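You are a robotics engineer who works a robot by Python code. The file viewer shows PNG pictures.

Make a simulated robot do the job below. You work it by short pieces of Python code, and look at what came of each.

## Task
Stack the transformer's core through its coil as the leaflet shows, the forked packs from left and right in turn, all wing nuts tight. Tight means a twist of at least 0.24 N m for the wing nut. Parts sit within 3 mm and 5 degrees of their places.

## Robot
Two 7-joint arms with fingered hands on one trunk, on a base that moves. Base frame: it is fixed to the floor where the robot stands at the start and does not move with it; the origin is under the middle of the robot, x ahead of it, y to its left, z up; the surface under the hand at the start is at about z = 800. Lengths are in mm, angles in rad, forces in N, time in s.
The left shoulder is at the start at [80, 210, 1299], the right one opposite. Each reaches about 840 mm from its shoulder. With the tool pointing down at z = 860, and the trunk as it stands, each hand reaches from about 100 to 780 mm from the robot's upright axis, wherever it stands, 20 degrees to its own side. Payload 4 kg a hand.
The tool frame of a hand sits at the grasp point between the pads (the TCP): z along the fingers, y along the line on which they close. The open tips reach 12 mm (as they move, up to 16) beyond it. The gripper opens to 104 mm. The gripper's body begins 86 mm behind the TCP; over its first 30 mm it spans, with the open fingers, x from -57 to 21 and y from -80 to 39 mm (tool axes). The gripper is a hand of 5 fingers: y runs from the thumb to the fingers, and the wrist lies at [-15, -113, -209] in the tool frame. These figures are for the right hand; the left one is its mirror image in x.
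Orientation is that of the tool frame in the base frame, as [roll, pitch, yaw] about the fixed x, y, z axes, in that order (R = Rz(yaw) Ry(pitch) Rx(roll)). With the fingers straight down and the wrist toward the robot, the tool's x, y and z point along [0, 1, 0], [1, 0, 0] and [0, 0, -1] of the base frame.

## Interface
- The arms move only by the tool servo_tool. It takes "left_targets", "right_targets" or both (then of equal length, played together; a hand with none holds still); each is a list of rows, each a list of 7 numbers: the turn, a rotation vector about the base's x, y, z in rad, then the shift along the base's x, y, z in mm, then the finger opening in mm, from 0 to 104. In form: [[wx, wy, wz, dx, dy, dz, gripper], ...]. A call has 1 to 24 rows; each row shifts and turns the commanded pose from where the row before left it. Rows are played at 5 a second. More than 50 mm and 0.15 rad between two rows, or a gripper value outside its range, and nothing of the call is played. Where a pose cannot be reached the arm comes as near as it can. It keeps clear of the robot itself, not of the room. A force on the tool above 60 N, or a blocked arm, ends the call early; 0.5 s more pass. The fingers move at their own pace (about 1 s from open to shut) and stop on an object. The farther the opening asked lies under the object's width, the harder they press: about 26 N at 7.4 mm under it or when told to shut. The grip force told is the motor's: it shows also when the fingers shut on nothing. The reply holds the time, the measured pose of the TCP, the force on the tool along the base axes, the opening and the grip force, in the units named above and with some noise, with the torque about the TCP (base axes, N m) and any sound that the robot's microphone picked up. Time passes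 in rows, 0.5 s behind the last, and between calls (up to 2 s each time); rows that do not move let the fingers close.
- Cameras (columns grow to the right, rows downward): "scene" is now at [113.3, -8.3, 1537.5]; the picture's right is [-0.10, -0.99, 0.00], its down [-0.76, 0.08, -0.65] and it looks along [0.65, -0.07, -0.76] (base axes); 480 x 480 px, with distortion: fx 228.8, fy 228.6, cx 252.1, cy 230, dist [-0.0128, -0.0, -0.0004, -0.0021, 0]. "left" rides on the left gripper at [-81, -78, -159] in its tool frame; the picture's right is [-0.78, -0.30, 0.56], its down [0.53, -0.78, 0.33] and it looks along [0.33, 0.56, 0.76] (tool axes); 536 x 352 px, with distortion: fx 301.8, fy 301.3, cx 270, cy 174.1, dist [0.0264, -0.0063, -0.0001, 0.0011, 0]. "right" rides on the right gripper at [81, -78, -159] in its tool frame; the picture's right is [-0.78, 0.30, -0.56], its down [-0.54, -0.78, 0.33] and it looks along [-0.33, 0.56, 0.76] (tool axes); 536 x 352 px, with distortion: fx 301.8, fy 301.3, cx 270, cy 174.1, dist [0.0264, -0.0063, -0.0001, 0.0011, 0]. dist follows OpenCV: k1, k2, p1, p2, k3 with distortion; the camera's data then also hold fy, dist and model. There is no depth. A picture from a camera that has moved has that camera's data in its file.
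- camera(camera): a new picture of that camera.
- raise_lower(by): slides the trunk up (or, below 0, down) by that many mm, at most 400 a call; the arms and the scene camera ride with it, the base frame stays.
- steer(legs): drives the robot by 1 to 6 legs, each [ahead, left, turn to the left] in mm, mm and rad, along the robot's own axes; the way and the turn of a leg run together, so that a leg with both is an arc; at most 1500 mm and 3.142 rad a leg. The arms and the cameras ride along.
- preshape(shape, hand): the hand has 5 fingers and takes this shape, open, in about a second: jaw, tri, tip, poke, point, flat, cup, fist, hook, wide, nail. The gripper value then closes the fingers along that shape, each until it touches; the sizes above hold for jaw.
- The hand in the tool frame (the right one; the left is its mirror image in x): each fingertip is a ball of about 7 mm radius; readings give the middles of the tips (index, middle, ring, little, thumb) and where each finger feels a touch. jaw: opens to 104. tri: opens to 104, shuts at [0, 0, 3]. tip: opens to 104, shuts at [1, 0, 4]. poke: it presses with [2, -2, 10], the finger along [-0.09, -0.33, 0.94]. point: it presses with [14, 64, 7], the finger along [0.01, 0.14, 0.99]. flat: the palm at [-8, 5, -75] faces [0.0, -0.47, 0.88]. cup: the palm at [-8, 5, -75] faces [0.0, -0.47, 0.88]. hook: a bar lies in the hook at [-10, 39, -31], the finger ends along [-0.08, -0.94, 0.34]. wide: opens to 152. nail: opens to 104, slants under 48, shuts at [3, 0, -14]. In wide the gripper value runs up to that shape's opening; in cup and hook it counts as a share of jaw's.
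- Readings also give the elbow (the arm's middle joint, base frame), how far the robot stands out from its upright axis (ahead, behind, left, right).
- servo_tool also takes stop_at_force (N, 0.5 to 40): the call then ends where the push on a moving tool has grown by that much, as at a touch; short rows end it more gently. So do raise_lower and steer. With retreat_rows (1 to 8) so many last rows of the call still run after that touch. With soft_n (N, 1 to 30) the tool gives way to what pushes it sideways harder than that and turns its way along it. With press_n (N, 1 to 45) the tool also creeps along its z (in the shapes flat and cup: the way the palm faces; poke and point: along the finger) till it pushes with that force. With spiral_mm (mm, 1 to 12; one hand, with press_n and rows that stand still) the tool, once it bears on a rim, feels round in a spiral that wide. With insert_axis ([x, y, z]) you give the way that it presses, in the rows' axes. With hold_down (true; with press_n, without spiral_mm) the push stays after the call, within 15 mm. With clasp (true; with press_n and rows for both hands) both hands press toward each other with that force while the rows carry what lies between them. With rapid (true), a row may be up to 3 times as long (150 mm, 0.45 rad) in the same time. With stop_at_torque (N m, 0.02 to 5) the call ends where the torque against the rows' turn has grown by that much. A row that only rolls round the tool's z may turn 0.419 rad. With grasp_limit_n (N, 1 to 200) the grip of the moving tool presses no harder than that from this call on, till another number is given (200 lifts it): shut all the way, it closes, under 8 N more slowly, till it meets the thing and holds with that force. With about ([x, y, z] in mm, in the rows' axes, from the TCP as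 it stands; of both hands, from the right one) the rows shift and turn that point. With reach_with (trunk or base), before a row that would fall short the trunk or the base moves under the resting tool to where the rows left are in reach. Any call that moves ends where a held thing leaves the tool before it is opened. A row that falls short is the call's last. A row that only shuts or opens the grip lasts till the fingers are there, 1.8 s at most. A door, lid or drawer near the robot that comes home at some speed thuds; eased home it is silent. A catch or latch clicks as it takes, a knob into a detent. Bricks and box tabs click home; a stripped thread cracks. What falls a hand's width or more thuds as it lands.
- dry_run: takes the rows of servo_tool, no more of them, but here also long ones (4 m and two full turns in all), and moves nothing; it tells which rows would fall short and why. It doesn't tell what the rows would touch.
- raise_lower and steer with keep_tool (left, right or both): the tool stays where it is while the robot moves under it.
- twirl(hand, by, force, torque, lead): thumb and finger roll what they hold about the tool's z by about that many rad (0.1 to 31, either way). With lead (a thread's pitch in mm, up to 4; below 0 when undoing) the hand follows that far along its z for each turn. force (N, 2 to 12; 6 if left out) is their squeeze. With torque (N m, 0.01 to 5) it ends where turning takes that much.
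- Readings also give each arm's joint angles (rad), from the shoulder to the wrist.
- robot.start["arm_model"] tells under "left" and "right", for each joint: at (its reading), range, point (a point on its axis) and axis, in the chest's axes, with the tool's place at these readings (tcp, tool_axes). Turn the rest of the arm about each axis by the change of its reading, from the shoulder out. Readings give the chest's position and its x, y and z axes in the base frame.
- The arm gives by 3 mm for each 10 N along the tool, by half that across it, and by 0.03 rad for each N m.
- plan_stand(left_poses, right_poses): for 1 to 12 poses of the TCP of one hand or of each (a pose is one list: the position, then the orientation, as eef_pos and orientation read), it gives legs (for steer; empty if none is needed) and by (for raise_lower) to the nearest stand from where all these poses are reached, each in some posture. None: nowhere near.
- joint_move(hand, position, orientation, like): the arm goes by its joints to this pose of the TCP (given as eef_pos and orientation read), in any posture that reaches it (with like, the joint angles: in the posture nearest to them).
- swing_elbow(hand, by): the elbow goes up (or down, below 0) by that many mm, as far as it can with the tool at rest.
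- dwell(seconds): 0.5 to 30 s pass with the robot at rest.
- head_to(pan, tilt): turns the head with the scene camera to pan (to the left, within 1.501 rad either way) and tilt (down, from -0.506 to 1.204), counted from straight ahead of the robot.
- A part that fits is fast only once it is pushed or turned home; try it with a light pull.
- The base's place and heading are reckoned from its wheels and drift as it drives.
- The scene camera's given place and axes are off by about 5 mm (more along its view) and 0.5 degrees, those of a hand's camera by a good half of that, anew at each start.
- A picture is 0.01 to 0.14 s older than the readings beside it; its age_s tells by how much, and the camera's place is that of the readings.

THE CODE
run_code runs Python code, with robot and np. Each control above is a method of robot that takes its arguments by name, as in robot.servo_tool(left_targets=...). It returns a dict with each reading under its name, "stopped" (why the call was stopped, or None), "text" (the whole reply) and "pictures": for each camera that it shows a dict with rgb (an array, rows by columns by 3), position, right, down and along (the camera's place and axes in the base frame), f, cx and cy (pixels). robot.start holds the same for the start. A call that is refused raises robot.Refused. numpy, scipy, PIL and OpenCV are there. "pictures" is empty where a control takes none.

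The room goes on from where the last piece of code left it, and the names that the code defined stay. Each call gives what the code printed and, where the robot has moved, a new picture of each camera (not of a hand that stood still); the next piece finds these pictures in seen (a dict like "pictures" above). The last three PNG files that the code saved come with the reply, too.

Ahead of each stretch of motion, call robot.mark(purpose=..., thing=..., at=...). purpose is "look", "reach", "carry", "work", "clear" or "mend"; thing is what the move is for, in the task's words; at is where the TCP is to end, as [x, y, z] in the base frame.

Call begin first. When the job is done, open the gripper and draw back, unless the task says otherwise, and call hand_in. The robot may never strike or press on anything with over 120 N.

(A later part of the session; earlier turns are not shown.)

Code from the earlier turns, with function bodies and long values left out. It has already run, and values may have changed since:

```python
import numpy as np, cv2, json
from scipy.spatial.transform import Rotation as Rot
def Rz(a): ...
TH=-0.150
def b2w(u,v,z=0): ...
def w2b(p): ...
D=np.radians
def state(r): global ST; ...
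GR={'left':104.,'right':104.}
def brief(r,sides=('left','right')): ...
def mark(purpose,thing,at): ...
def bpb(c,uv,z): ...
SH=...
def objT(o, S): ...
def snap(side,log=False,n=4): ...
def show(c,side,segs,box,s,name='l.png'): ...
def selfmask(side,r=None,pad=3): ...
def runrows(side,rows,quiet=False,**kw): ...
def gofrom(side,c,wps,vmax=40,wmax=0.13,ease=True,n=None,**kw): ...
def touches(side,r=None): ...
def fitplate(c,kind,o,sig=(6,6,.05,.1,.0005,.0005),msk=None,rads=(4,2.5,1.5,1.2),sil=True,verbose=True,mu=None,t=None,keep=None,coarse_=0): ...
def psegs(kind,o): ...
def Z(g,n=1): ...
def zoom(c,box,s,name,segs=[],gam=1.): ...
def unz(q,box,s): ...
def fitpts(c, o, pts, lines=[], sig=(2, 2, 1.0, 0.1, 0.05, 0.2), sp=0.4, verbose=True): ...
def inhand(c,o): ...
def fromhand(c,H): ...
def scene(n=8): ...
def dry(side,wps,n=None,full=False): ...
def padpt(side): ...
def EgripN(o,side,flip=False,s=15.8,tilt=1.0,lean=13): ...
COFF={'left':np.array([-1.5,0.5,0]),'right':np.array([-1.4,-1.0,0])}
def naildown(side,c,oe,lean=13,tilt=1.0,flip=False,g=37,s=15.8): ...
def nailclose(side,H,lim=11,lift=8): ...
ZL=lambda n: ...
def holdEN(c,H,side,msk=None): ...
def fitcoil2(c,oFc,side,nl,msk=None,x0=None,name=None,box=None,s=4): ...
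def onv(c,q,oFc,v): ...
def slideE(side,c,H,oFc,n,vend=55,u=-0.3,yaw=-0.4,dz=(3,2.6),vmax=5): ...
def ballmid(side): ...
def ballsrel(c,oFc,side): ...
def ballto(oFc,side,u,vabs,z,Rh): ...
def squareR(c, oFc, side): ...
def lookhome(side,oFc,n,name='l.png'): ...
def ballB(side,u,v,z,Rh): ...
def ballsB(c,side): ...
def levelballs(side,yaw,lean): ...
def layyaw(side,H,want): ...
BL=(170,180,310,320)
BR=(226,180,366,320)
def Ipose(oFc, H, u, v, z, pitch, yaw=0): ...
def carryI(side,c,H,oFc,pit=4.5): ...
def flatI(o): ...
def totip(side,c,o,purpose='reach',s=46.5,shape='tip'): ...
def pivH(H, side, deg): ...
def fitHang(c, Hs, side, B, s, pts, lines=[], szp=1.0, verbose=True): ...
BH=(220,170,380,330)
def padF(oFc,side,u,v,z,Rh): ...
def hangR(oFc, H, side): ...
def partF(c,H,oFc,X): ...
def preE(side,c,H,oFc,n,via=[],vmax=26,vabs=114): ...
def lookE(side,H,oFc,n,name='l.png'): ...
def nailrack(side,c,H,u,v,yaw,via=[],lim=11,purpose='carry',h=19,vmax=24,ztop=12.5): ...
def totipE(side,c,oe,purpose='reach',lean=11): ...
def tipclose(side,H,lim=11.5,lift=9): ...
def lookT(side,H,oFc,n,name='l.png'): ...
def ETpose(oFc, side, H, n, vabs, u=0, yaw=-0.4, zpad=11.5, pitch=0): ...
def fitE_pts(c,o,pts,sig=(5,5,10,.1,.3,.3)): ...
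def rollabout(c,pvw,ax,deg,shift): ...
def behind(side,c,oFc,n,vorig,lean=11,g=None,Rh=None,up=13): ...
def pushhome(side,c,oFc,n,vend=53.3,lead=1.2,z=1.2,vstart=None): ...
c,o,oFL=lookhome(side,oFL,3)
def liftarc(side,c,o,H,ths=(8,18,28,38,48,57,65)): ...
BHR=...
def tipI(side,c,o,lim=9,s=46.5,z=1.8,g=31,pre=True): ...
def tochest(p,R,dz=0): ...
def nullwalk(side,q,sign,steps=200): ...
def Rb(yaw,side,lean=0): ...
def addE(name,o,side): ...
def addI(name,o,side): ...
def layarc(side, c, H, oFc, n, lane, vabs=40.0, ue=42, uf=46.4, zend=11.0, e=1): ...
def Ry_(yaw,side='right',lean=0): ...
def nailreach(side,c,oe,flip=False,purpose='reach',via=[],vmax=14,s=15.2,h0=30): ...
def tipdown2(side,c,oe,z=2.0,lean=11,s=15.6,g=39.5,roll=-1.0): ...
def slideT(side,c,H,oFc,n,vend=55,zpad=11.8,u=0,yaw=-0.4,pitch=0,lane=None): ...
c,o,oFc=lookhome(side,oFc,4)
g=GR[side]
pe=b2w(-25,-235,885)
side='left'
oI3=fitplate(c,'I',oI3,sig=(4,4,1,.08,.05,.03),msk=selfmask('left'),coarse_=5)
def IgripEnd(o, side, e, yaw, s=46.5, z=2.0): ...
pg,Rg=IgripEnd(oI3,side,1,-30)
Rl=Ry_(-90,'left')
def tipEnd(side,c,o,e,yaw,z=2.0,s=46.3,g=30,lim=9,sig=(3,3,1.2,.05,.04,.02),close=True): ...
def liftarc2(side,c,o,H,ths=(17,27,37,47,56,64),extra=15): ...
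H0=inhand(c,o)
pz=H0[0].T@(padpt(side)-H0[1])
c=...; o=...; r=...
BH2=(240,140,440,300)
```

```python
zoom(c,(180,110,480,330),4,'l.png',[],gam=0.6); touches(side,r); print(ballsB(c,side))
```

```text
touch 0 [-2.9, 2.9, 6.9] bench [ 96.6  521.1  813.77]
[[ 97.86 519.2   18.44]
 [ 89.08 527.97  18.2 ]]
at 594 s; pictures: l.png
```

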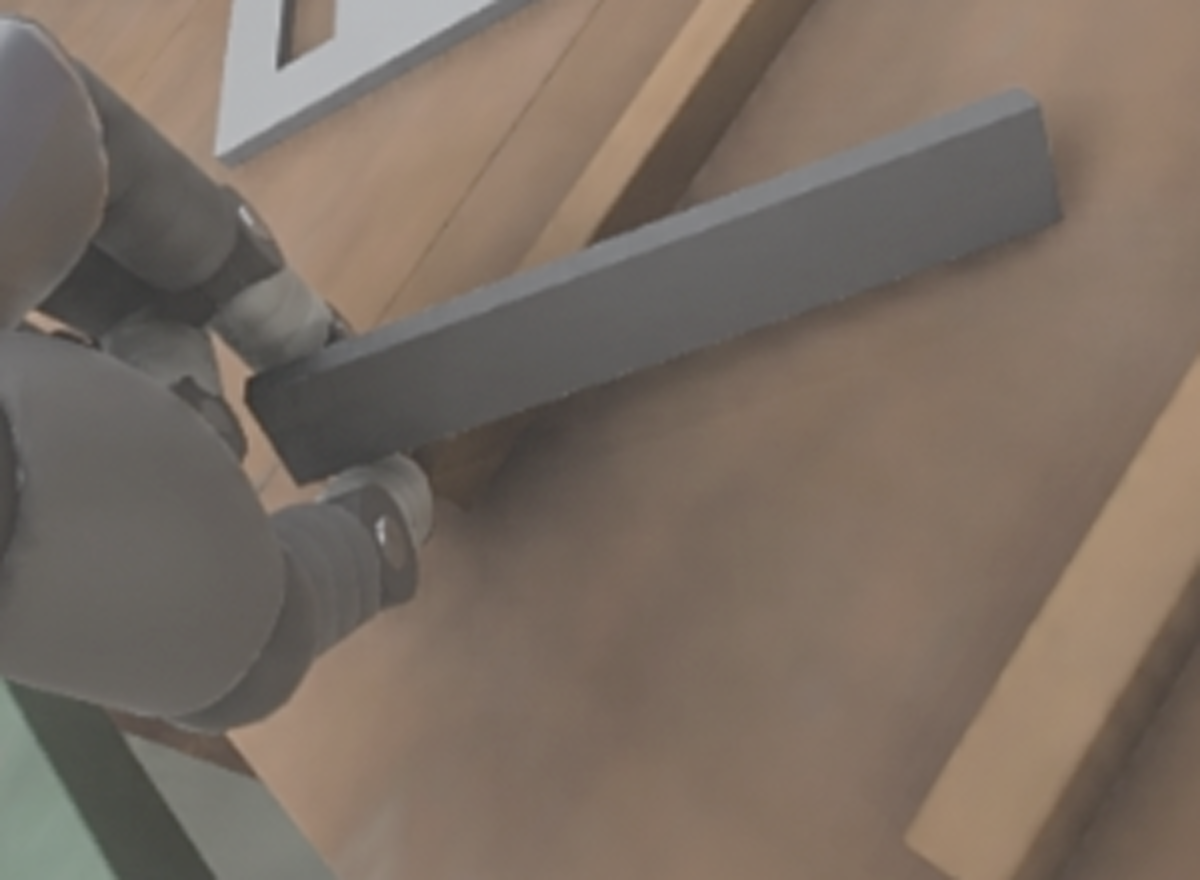

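```python
import inspect
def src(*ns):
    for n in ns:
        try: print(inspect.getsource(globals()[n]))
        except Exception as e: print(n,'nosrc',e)
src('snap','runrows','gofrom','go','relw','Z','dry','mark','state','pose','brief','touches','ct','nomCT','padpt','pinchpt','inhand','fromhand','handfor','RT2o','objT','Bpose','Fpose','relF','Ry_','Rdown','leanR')
```

```text
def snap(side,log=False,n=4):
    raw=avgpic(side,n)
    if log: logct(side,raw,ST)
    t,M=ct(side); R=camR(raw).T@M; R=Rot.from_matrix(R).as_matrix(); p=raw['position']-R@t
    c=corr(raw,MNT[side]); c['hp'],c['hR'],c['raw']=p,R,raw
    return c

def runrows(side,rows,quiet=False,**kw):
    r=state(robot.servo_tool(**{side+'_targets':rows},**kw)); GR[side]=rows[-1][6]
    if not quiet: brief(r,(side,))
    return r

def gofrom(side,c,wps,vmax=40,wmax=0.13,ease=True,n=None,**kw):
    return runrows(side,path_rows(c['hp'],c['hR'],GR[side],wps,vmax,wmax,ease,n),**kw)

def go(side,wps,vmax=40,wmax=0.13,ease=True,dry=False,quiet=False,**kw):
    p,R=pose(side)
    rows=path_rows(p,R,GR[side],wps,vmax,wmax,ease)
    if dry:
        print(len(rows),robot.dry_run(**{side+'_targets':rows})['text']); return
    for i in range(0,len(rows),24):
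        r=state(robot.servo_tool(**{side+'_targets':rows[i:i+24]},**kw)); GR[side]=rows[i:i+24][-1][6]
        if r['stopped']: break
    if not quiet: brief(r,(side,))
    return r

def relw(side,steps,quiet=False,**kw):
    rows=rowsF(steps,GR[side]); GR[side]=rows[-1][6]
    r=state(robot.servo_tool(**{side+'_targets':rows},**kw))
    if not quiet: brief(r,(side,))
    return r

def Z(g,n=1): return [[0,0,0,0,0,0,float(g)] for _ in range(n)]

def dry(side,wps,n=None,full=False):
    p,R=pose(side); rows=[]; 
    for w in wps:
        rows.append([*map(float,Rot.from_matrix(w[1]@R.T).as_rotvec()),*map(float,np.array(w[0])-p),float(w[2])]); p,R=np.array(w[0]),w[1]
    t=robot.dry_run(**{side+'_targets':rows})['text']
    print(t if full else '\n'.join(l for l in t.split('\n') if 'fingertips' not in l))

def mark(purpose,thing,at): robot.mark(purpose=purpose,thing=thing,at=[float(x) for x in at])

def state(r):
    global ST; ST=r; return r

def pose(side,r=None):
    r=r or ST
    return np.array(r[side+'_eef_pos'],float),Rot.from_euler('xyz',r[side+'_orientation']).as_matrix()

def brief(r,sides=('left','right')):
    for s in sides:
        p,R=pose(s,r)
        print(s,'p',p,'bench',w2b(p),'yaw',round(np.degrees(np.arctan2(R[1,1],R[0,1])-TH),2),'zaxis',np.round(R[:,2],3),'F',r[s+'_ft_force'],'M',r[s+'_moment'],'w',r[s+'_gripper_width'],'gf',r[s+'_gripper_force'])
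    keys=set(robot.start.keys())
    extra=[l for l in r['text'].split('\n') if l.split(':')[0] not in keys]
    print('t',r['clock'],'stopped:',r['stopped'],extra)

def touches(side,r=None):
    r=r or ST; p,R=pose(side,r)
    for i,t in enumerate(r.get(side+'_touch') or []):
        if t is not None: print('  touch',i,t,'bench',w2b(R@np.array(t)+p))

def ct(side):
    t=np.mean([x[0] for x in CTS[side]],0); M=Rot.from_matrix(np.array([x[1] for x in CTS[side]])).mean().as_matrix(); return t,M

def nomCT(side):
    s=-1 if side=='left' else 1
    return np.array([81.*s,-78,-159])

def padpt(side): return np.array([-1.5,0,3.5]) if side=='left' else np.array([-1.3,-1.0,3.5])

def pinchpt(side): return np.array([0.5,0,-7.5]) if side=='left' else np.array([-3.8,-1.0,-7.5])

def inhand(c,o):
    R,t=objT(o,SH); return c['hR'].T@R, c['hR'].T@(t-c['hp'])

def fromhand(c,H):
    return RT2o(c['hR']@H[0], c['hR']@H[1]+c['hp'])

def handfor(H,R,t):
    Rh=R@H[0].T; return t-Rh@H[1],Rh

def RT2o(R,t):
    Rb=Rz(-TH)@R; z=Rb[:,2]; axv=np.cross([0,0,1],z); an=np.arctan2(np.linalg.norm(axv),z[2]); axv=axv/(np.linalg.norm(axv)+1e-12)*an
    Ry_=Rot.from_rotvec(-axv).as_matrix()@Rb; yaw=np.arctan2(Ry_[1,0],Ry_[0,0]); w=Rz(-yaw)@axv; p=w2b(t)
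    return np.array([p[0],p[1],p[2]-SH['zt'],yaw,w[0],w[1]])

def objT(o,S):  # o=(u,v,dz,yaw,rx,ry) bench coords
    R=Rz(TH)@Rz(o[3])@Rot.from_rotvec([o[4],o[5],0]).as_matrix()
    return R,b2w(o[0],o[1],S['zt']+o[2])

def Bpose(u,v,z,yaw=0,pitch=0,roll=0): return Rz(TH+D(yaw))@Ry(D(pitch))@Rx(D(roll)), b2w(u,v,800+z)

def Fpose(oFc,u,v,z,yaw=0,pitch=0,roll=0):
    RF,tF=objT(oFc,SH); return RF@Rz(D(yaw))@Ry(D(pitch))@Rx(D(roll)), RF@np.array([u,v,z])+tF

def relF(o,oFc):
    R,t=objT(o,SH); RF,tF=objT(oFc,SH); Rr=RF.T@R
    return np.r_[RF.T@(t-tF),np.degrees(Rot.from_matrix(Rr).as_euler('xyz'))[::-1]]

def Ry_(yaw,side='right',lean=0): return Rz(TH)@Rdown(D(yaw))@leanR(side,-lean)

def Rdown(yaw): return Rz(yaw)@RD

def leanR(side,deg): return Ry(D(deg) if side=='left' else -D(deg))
at 594 s; pictures: none, as the robot has not moved
```

```python
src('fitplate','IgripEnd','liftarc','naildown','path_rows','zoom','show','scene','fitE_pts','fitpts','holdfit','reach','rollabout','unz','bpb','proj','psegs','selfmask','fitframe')
print(BL,BR,BH,BHR,BH2)
c=snap('left'); zoom(c,(0,0,536,352),2,'l.png')
cs=scene(); 
```

```text
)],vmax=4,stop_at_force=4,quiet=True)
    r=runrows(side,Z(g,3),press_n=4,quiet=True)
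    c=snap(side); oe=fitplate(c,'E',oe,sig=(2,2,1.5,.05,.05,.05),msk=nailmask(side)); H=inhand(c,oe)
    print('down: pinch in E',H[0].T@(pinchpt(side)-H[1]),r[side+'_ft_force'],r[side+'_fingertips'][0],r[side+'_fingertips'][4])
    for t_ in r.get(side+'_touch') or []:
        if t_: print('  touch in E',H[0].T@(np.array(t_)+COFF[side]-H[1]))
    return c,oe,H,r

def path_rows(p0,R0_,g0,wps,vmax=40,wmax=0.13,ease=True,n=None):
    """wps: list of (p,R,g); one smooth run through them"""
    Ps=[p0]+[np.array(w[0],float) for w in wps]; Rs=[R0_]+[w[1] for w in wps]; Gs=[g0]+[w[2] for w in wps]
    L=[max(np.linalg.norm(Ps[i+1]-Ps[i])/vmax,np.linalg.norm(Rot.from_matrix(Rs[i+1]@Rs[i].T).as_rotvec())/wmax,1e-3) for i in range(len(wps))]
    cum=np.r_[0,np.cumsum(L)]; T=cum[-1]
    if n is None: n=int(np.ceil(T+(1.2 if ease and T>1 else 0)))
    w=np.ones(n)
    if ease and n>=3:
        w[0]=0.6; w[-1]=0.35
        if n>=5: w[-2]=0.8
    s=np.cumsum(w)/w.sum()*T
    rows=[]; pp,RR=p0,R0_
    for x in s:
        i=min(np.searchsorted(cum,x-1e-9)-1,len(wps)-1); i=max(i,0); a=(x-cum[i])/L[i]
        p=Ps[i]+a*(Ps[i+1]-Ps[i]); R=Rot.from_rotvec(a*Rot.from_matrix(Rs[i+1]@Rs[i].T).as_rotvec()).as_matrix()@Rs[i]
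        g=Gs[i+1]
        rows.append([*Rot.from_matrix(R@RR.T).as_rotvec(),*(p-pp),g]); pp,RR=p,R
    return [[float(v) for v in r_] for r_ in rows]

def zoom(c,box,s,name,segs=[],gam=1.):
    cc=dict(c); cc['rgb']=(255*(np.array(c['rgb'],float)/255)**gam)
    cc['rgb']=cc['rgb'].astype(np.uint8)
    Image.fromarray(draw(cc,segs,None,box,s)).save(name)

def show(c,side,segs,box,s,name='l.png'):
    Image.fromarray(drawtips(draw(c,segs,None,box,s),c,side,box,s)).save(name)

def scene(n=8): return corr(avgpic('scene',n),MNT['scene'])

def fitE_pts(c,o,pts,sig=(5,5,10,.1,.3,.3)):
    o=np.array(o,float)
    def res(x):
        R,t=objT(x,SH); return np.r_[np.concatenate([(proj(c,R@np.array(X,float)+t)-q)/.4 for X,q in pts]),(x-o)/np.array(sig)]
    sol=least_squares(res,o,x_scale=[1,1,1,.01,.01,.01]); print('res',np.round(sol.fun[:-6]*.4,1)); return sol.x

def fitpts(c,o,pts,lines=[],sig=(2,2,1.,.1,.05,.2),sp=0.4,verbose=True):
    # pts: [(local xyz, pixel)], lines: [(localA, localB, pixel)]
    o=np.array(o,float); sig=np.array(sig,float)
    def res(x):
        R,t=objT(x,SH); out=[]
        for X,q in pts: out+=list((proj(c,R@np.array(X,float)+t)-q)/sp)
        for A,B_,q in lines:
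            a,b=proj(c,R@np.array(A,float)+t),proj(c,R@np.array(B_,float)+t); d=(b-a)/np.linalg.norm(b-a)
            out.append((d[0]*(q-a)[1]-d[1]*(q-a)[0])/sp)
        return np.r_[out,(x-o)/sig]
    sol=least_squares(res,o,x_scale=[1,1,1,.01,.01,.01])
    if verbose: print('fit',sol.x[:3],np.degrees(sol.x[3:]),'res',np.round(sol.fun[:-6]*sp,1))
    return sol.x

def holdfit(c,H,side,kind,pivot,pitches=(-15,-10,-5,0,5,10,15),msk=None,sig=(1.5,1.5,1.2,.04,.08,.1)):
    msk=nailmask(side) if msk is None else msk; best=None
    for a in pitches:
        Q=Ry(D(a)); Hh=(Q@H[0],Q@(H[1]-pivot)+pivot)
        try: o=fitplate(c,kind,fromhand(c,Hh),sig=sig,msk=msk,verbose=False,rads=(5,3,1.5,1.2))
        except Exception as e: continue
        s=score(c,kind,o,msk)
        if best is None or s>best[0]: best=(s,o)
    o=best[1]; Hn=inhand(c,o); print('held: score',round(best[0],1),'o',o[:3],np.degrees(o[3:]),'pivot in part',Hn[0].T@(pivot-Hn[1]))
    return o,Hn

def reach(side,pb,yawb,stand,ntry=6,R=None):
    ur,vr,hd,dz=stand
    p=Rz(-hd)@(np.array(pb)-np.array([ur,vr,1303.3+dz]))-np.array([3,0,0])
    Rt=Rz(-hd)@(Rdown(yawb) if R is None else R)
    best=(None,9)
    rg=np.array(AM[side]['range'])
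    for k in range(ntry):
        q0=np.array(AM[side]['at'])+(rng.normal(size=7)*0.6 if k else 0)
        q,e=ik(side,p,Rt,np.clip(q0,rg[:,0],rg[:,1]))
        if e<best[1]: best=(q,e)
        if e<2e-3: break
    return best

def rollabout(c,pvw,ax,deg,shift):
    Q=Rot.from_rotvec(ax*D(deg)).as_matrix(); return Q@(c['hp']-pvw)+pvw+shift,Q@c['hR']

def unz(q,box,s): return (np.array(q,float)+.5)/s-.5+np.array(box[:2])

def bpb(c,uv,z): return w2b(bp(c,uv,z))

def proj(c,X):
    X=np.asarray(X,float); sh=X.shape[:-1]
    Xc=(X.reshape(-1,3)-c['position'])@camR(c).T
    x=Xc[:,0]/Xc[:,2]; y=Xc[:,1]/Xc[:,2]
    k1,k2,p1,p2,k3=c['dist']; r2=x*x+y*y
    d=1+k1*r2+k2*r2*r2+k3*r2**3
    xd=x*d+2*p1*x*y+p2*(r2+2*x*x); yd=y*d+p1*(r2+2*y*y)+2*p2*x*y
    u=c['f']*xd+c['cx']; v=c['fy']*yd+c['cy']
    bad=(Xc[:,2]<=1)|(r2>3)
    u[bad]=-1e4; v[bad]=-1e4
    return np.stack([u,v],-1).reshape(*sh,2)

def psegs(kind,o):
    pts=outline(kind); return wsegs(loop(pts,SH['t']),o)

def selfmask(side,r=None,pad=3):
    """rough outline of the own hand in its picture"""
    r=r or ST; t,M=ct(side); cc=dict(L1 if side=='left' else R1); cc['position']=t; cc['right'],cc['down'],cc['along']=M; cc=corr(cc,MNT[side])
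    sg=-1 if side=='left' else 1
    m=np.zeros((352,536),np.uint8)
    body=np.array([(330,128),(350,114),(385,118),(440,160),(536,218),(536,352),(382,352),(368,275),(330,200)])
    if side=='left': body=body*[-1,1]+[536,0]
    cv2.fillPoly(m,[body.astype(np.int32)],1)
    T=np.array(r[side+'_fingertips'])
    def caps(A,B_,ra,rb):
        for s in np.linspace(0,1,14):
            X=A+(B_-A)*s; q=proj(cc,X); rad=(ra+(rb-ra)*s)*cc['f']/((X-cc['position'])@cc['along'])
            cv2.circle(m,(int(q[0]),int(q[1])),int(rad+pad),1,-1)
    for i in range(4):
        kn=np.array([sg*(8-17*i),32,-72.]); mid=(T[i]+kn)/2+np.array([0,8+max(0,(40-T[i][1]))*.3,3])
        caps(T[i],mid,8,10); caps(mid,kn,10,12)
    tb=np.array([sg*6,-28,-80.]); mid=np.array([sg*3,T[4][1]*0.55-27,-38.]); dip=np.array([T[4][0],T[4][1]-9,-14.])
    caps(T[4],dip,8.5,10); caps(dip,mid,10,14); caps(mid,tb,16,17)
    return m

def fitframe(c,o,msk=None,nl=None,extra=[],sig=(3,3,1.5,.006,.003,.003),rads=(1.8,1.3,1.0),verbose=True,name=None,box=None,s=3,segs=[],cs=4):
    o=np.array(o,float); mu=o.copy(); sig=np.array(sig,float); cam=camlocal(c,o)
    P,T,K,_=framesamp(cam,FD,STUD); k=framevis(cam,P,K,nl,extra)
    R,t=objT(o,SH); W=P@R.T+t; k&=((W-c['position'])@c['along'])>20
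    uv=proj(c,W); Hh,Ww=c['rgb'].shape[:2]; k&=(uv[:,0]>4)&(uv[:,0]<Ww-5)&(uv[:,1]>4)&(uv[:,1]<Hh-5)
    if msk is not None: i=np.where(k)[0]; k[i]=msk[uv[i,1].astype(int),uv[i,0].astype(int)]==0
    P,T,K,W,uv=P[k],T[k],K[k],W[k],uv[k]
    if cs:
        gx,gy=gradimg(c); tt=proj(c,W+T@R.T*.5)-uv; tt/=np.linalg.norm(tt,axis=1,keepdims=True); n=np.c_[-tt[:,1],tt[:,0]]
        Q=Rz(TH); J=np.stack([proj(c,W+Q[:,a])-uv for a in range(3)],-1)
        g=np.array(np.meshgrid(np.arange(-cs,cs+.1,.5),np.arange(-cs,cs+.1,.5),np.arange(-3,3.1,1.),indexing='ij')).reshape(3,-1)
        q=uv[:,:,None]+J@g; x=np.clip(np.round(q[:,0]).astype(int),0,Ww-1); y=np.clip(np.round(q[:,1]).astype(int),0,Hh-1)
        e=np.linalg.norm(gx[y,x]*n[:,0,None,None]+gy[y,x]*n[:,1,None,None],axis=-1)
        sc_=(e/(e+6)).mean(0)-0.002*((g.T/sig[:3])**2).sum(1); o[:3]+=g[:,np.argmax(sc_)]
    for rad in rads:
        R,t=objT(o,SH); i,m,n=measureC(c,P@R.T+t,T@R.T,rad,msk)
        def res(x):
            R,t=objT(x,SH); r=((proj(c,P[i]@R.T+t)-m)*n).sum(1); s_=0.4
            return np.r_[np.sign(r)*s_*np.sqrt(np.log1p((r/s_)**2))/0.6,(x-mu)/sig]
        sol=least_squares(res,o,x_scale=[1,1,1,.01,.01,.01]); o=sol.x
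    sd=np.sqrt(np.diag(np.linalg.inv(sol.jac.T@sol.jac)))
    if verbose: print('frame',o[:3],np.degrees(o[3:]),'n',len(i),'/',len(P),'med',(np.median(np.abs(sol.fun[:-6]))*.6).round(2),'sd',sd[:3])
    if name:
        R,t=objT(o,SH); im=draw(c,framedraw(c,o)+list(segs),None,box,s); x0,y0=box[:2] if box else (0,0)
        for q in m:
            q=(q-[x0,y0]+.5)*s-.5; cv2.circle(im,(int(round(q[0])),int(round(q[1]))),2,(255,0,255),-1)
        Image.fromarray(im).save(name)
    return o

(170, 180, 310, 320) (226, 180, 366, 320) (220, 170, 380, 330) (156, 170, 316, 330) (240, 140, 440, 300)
at 594 s; pictures: l.png
```

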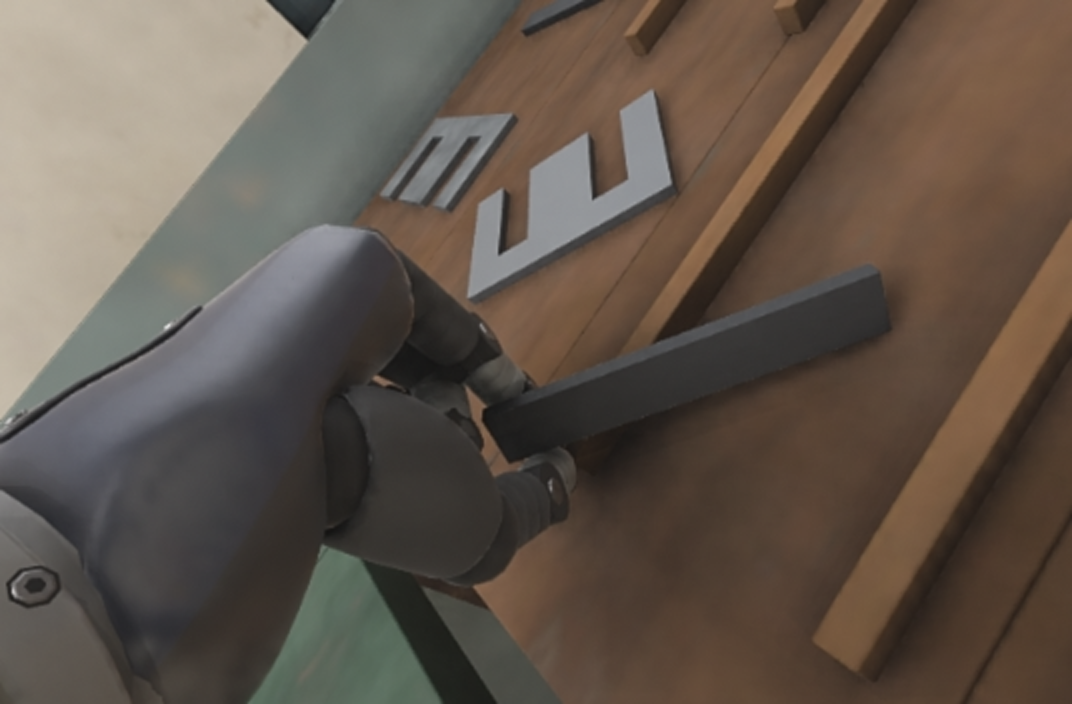

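```python
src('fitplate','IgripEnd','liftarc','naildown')
brief(ST); print(ST['left_fingertips'],ST.get('left_touch'))
zoom(c,(200,110,480,280),4,'l.png',gam=0.7)
print(SH)
```

```text
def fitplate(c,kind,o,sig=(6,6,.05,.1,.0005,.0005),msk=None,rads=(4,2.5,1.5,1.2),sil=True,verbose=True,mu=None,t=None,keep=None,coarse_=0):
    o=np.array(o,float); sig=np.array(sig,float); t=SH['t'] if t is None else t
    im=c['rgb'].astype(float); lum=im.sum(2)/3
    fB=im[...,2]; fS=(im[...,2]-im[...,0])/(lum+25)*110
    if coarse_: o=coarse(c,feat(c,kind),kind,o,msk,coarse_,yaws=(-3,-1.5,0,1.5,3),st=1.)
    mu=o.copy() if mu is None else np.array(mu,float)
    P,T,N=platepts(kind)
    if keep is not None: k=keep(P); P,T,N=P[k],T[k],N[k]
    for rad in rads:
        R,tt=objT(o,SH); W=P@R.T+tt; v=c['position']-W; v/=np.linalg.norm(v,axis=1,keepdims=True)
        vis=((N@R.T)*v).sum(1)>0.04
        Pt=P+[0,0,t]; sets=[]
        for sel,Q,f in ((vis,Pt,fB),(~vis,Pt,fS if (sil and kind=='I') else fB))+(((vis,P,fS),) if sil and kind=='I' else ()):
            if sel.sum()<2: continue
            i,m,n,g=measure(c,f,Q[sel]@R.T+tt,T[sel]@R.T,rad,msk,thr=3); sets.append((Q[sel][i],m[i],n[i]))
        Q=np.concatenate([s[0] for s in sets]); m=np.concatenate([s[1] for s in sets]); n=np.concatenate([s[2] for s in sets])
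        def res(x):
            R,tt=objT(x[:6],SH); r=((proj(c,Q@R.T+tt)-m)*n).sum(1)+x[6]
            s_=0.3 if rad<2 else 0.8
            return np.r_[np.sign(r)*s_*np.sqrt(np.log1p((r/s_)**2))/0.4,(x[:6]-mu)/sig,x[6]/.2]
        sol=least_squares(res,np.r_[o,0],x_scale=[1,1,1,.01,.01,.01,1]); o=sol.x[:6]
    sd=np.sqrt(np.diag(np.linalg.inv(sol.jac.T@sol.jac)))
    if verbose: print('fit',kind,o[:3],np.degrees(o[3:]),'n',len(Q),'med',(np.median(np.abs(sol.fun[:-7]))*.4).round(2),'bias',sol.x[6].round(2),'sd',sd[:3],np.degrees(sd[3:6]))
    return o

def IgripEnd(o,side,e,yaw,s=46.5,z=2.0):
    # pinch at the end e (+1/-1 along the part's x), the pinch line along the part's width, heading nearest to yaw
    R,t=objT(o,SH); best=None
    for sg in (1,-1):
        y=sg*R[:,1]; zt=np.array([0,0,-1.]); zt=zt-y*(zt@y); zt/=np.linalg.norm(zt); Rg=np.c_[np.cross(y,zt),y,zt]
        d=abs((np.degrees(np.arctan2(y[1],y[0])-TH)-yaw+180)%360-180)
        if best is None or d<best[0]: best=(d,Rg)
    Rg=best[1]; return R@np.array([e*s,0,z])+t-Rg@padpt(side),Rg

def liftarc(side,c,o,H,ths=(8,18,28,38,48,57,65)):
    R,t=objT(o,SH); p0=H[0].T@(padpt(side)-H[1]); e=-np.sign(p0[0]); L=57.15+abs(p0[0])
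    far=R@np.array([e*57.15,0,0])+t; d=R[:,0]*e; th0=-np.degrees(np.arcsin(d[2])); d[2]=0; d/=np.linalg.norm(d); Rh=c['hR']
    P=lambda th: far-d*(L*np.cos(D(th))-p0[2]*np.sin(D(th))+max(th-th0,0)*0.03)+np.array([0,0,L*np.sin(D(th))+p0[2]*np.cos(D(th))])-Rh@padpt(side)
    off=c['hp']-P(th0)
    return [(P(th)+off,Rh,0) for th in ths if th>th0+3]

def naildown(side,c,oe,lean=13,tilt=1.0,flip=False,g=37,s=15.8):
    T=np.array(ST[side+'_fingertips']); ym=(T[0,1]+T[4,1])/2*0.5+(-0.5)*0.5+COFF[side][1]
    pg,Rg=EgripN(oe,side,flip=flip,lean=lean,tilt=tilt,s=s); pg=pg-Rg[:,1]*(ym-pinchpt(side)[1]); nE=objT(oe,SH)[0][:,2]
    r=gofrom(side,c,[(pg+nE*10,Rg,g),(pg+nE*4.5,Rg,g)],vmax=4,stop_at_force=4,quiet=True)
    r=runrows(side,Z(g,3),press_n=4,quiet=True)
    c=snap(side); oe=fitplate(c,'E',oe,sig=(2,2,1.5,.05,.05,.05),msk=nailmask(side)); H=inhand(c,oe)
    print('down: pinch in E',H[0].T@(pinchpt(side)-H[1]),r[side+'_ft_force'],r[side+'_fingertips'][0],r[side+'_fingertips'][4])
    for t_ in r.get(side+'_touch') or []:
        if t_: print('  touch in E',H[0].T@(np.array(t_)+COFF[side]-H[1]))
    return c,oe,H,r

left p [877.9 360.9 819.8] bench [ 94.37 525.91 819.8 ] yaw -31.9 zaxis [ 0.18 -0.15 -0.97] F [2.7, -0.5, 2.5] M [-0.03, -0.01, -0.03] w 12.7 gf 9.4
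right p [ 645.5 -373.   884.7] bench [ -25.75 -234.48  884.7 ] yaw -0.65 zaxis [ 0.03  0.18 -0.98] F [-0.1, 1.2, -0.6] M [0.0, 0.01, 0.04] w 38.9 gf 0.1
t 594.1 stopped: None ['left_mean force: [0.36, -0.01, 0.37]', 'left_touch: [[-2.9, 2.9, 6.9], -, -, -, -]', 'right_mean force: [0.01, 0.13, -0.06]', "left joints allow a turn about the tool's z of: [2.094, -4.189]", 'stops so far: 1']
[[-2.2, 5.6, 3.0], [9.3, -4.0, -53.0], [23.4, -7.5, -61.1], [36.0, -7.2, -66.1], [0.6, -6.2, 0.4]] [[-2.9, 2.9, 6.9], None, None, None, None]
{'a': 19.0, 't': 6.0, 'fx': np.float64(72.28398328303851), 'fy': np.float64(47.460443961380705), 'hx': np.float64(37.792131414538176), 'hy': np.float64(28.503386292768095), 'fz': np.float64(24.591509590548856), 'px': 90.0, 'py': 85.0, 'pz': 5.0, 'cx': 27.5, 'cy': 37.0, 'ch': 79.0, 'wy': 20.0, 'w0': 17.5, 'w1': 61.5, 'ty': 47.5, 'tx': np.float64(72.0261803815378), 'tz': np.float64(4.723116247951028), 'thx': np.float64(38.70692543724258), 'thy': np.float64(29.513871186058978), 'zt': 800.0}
at 594 s; pictures: l.png
```

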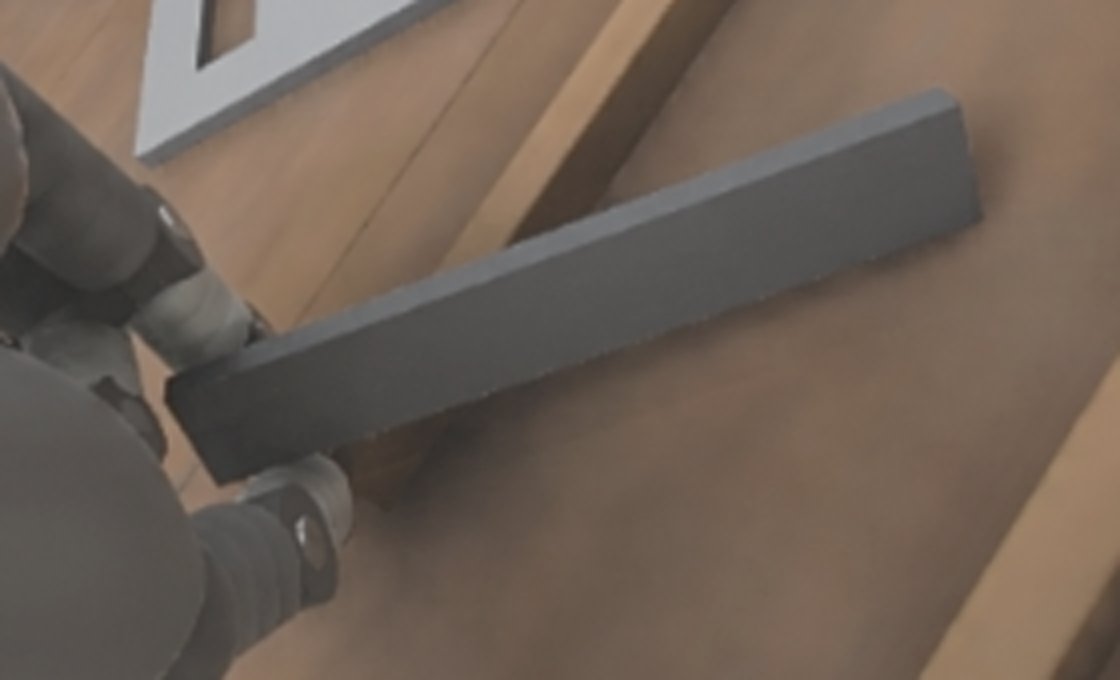

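```python
B=(200,110,480,280)
print(o, np.degrees(o[3:]))
best=None
for sy in (1,-1):
    pts=[((-57.15,sy*9.5,6),unz((958,103),B,4)),((-57.15,-sy*9.5,6),unz((983,217),B,4)),((-57.15,sy*9.5,0),unz((937,88),B,4)),((57.15,sy*9.5,6),unz((166,403),B,4)),((57.15,-sy*9.5,6),unz((218,484),B,4)),((57.15,sy*9.5,0),unz((168,381),B,4))]
    o_=fitpts(c,[71,484,15,D(59.5),D(sy*60),D(-10)],pts,sig=(20,20,20,.5,1,.5))
    R,t=objT(o_,SH)
    for X in [(x,y,z) for x in (-57.15,57.15) for y in (-9.5,9.5) for z in (0,6)]: print(X,w2b(R@np.array(X)+t))
for q in [(385,510),(345,480),(455,250),(510,243)]:
    print(q,bpb(c,unz(q,B,4),800),bpb(c,unz(q,B,4),812.5))
for T in np.array(ST['left_fingertips'])[[0,4]]: print(w2b(c['hp']+c['hR']@(T+COFF['left'])))
```

```text
[ 78.11 484.52  10.42   0.85  -0.53  -0.16] [ 48.87 -30.31  -9.16]
fit [ 61.95 485.89  24.7 ] [ 81.42 125.53 -37.44] res [-5.5 -2.7  1.2  2.1  3.4  1.   1.9 -5.3  0.6  2.3 -1.5  2.5]
(-57.15, -9.5, 0) [ 24.69 445.89 805.5 ]
(-57.15, -9.5, 6) [ 28.79 443.96 801.56]
(-57.15, 9.5, 0) [ 33.19 435.89 819.24]
(-57.15, 9.5, 6) [ 37.29 433.96 815.31]
(57.15, -9.5, 0) [ 90.7  535.88 830.15]
(57.15, -9.5, 6) [ 94.8  533.96 826.22]
(57.15, 9.5, 0) [ 99.2  525.89 843.9 ]
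(57.15, 9.5, 6) [103.3  523.96 839.96]
fit [ 68.87 481.85  20.62] [ 43.98 -74.69 -17.28] res [ 0.2  0.4 -0.5  0.7  0.1 -1.  -0.5  0.1  1.   0.6 -0.2 -0.8]
(-57.15, -9.5, 0) [ 36.67 433.81 817.1 ]
(-57.15, -9.5, 6) [ 31.78 436.99 818.48]
(-57.15, 9.5, 0) [ 35.43 439.73 799.08]
(-57.15, 9.5, 6) [ 30.53 442.91 800.47]
(57.15, -9.5, 0) [102.31 523.97 842.16]
(57.15, -9.5, 6) [ 97.41 527.15 843.54]
(57.15, 9.5, 0) [101.06 529.89 824.15]
(57.15, 9.5, 6) [ 96.16 533.07 825.53]
(385, 510) [ 88.08 521.51 800.  ] [ 77.13 521.14 812.5 ]
(345, 480) [ 99.4  521.49 800.  ] [ 87.53 521.12 812.5 ]
(455, 250) [109.41 475.72 800.  ] [ 96.73 479.04 812.5 ]
(510, 243) [ 99.08 470.51 800.  ] [ 87.24 474.25 812.5 ]
[ 97.86 519.2  818.44]
[ 89.08 527.97 818.2 ]
at 594 s; pictures: none, as the robot has not moved
```

```python
mark('mend','straight pack',c['hp'])
r=runrows('left',Z(22,1)+Z(32,1))
c=snap('left'); zoom(c,(200,110,480,280),4,'l.png',gam=0.7)
```

```text
left p [875.8 362.7 818.9] bench [ 92.02 527.37 818.9 ] yaw -31.93 zaxis [ 0.18 -0.15 -0.97] F [0.6, 0.7, 0.7] M [0.0, 0.03, 0.02] w 30.4 gf 0.2
t 595.5 stopped: None ['left_mean force: [0.86, 0.07, 0.98]', 'right_mean force: [-0.06, 0.28, -0.03]', "left joints allow a turn about the tool's z of: [2.094, -4.189]", 'stops so far: 1']
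at 596 s; pictures: scene, left, l.png
```

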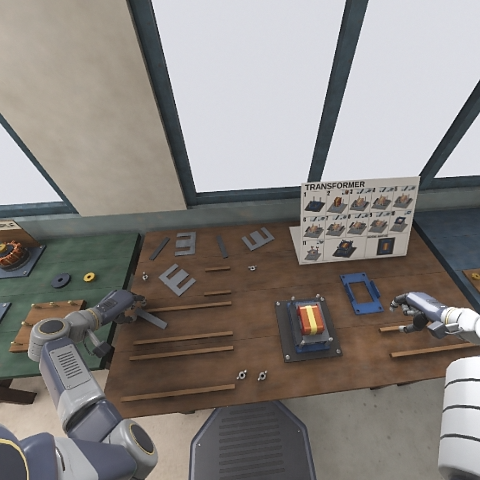

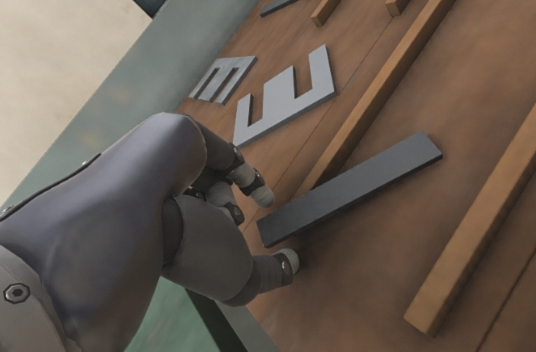

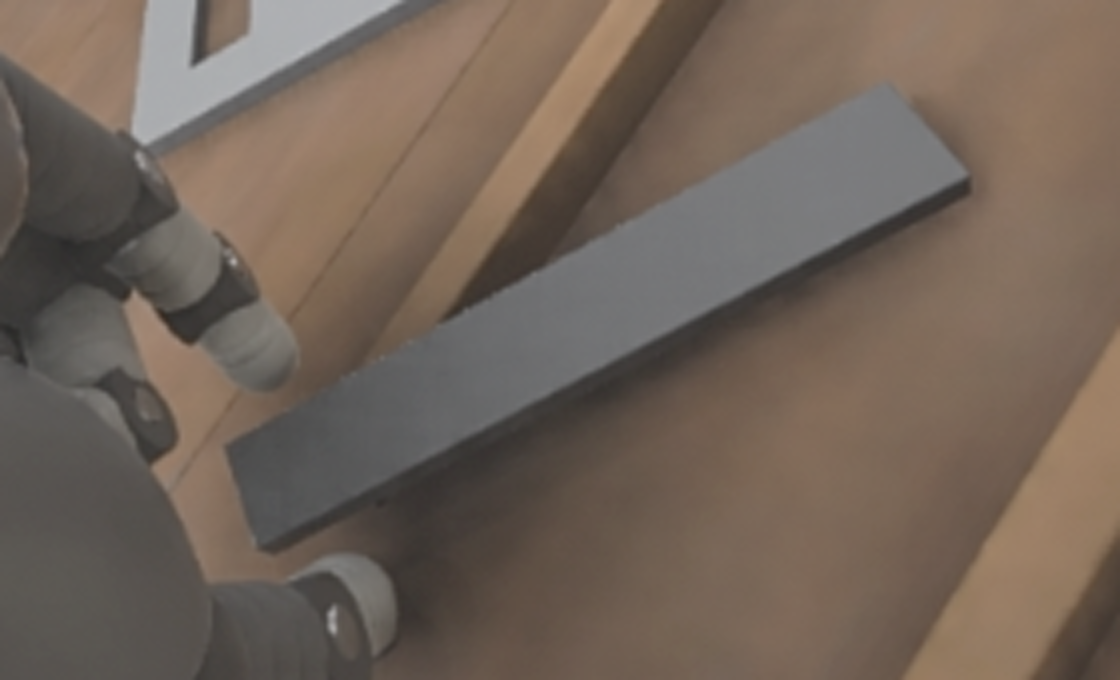

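```python
pts=[((-57.15,-9.5,6),unz((888,84),B,4)),((-57.15,9.5,6),unz((970,175),B,4)),((-57.15,9.5,0),unz((972,193),B,4)),((57.15,-9.5,6),unz((226,447),B,4)),((57.15,9.5,6),unz((256,546),B,4)),((57.15,9.5,0),unz((272,553),B,4))]
o=fitpts(c,[71,484,7.6,D(52),D(-14),D(-8)],pts,sig=(20,20,20,.5,1,.5))
o=fitplate(c,'I',o,sig=(3,3,3,.05,.1,.05),msk=selfmask('left'),rads=(2,1.5,1.2))
R,t=objT(o,SH)
for X in [(x,y,z) for x in (-57.15,57.15) for y in (-9.5,9.5) for z in (0,)]: print(X,w2b(R@np.array(X)+t))
H=inhand(c,o); print('pad in I',H[0].T@(padpt('left')-H[1]))
for T in np.array(ST['left_fingertips'])[[0,4]]: print(T,H[0].T@(T+COFF['left']-H[1]))
print(H[0]); print(COFF)
show(c,'left',psegs('I',o),B,4)
```

```text
fit [ 69.84 483.42   6.38] [60.08 -8.53 -7.58] res [-0.2 -0.3  0.  -0.4 -0.   0.8  0.  -0.7 -0.2 -0.2  0.3  0.8]
fit I [ 69.93 482.94   6.78] [ 60.28 -13.02  -8.09] n 110 med 0.11 bias 0.08 sd [0.19 0.24 0.32] [0.53 0.93 0.8 ]
(-57.15, -9.5, 0) [ 50.63 428.63 800.94]
(-57.15, 9.5, 0) [ 34.71 438.07 796.67]
(57.15, -9.5, 0) [105.15 527.81 816.88]
(57.15, 9.5, 0) [ 89.22 537.25 812.61]
pad in I [48.29 -1.34  1.72]
[-0.5 23.3  3.6] [ 47.31 -25.12   1.99]
[  0.  -23.8   2.6] [48.87 21.96  2.32]
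[[ 0.99 -0.02 -0.15]
 [-0.02 -1.    0.01]
 [-0.15 -0.01 -0.99]]
{'left': array([-1.5,  0.5,  0. ]), 'right': array([-1.4, -1. ,  0. ])}
at 596 s; pictures: l.png
```

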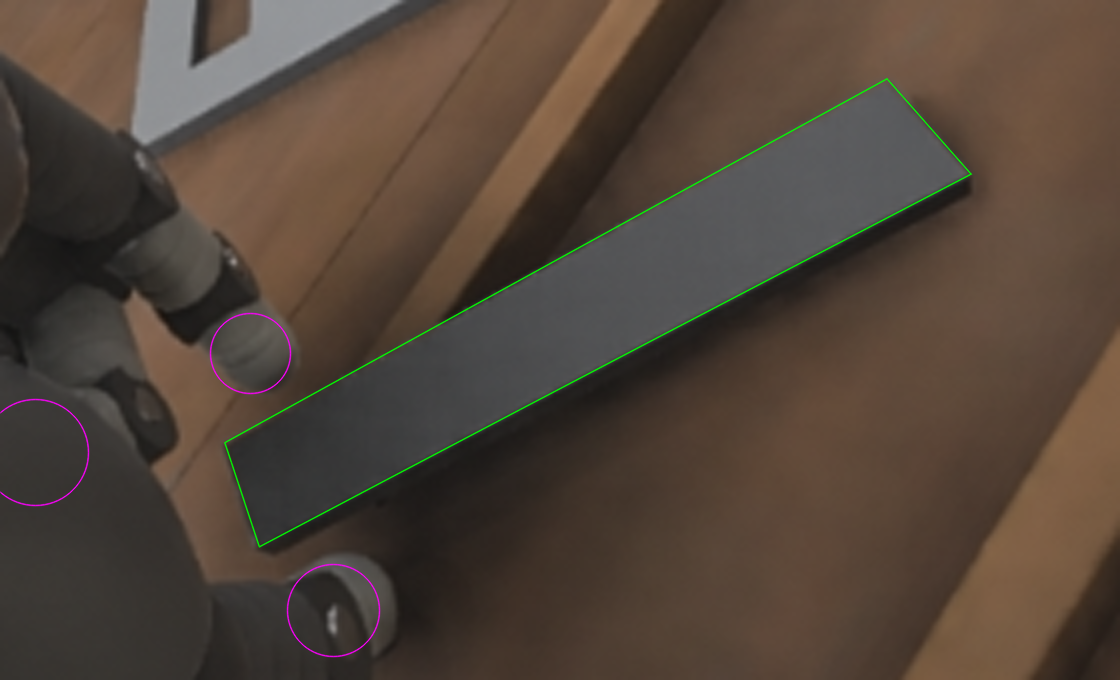

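```python
o3=o.copy()
R,t=objT(o,SH); pz=H[0].T@(padpt('left')-H[1])
d=R@(np.array([47.3,0,2.7])-pz); print(d)
mark('mend','straight pack',c['hp']+d)
r=runrows('left',[[0,0,0,*map(float,d),32.]])
c=snap('left'); o=fitplate(c,'I',o,sig=(3,3,3,.05,.02,.02),msk=selfmask('left'),rads=(3,2,1.5,1.2))
H=inhand(c,o); print('pad in I',H[0].T@(padpt('left')-H[1]))
for T in np.array(ST['left_fingertips'])[[0,4]]: print(T,H[0].T@(T+COFF['left']-H[1]))
show(c,'left',psegs('I',o),B,4)
```

```text
[-1.86  0.08  0.51]
left p [873.6 360.9 819.3] bench [ 90.12 525.27 819.3 ] yaw -31.93 zaxis [ 0.18 -0.15 -0.97] F [0.1, -0.4, 0.0] M [-0.04, 0.02, 0.01] w 30.9 gf 0.1
t 595.9 stopped: None ["left joints allow a turn about the tool's z of: [2.094, -4.538]", 'stops so far: 1']
fit I [ 68.71 483.83   7.21] [ 60.12 -12.71  -7.76] n 112 med 0.11 bias 0.04 sd [0.19 0.22 0.32] [0.46 0.73 0.69]
pad in I [47.39 -0.62  1.84]
[-0.5 23.3  3.6] [ 46.48 -24.4    2.21]
[  0.  -23.8   2.6] [47.91 22.69  2.34]
at 596 s; pictures: scene, l.png
```

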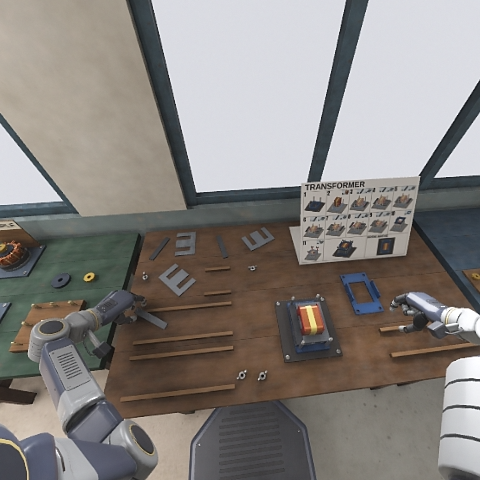

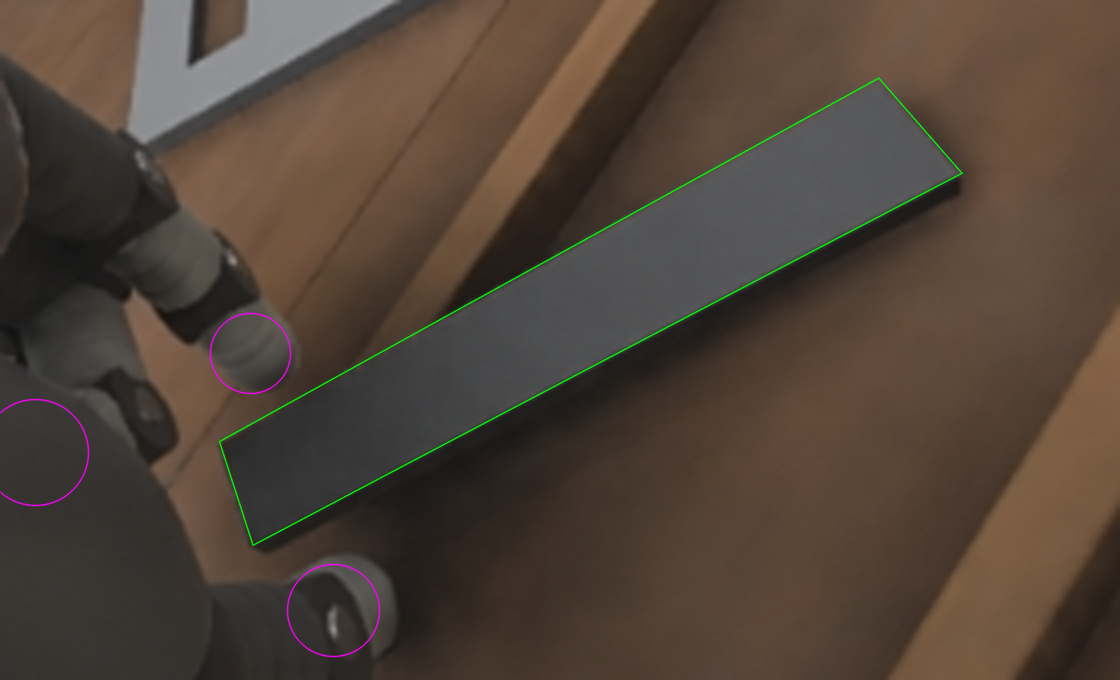

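```python
R,t=objT(o,SH); pz=H[0].T@(padpt('left')-H[1])
d=R@np.array([0,0.4,0.85]); print(d)
r=runrows('left',[[0,0,0,*map(float,d),32.]])
def meanpad(side,o,kind='I',N=3,sig=(3,3,3,.05,.02,.02),msk=None):
    out=[]
    for k in range(N):
        c=snap(side); o=fitplate(c,kind,o,sig=sig,msk=selfmask(side) if msk is None else msk,rads=(3,2,1.5,1.2),verbose=(k==N-1))
        H=inhand(c,o); out.append(H[0].T@(padpt(side)-H[1]))
    print('pad in part',np.round(out,2))
    return c,o,H
c,o,H=meanpad('left',o)
show(c,'left',psegs('I',o),B,4)
```

```text
[-0.52  0.27  0.73]
left p [876.8 362.5 820.1] bench [ 93.04 527.33 820.1 ] yaw -31.93 zaxis [ 0.18 -0.15 -0.97] F [-0.1, 0.1, -0.1] M [-0.01, -0.02, -0.01] w 30.9 gf 0.0
t 596.5 stopped: None ["left joints allow a turn about the tool's z of: [2.094, -4.538]", 'stops so far: 1']
fit I [ 69.5  482.74   5.98] [ 60.16 -13.27  -7.95] n 108 med 0.08 bias 0.0 sd [0.17 0.21 0.27] [0.44 0.72 0.67]
pad in part [[48.03 -0.17  3.4 ]
 [48.25 -0.17  3.28]
 [48.21 -0.26  3.08]]
at 596 s; pictures: scene, l.png
```

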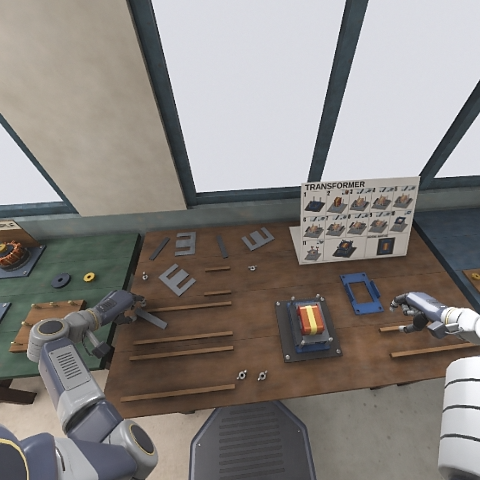

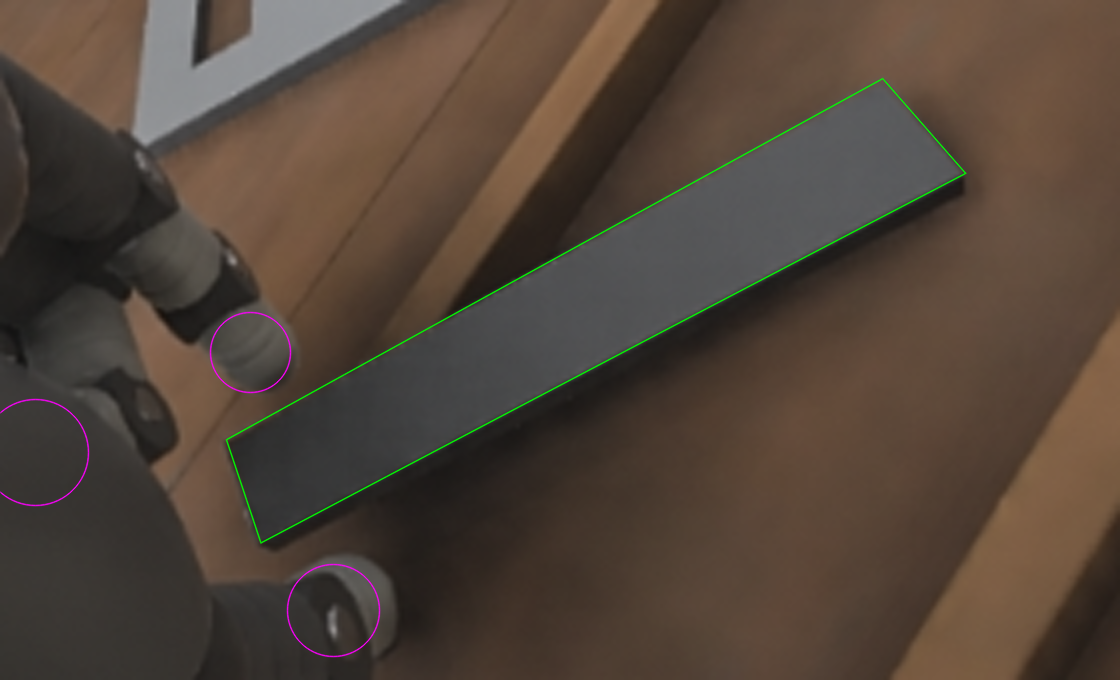

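```python
r=runrows('left',Z(0,1),grasp_limit_n=9); print(r['left_fingertips'])
c,o,H=meanpad('left',o,N=2,sig=(3,3,3,.05,.1,.03))
show(c,'left',psegs('I',o),B,4); print(H[0])
```

```text
left p [876.7 362.3 820.1] bench [ 92.97 527.11 820.1 ] yaw -31.93 zaxis [ 0.18 -0.15 -0.97] F [0.1, 0.7, -0.1] M [0.0, -0.04, 0.0] w 14.2 gf 8.6
t 598.0 stopped: None ['left_mean force: [0.09, 0.19, 0.14]', 'left_touch: [[-0.8, 10.2, 4.3], -, -, -, [0.1, -9.1, 3.6]]', 'right_mean force: [0.02, 0.13, 0.08]', "left joints allow a turn about the tool's z of: [2.094, -4.538]", 'stops so far: 1']
[[0.4, 14.6, 4.1], [8.4, -2.5, -52.7], [25.2, -7.3, -60.0], [36.1, -8.3, -65.5], [-1.0, -15.6, 2.4]]
fit I [ 69.54 482.02   5.73] [ 60.13 -12.8   -8.81] n 103 med 0.14 bias 0.02 sd [0.19 0.26 0.31] [0.56 0.99 0.84]
pad in part [[48.85  0.26  2.6 ]
 [48.85  0.21  2.61]]
[[ 0.99 -0.02 -0.16]
 [-0.02 -1.    0.02]
 [-0.16 -0.01 -0.99]]
at 598 s; pictures: scene, left, l.png
```

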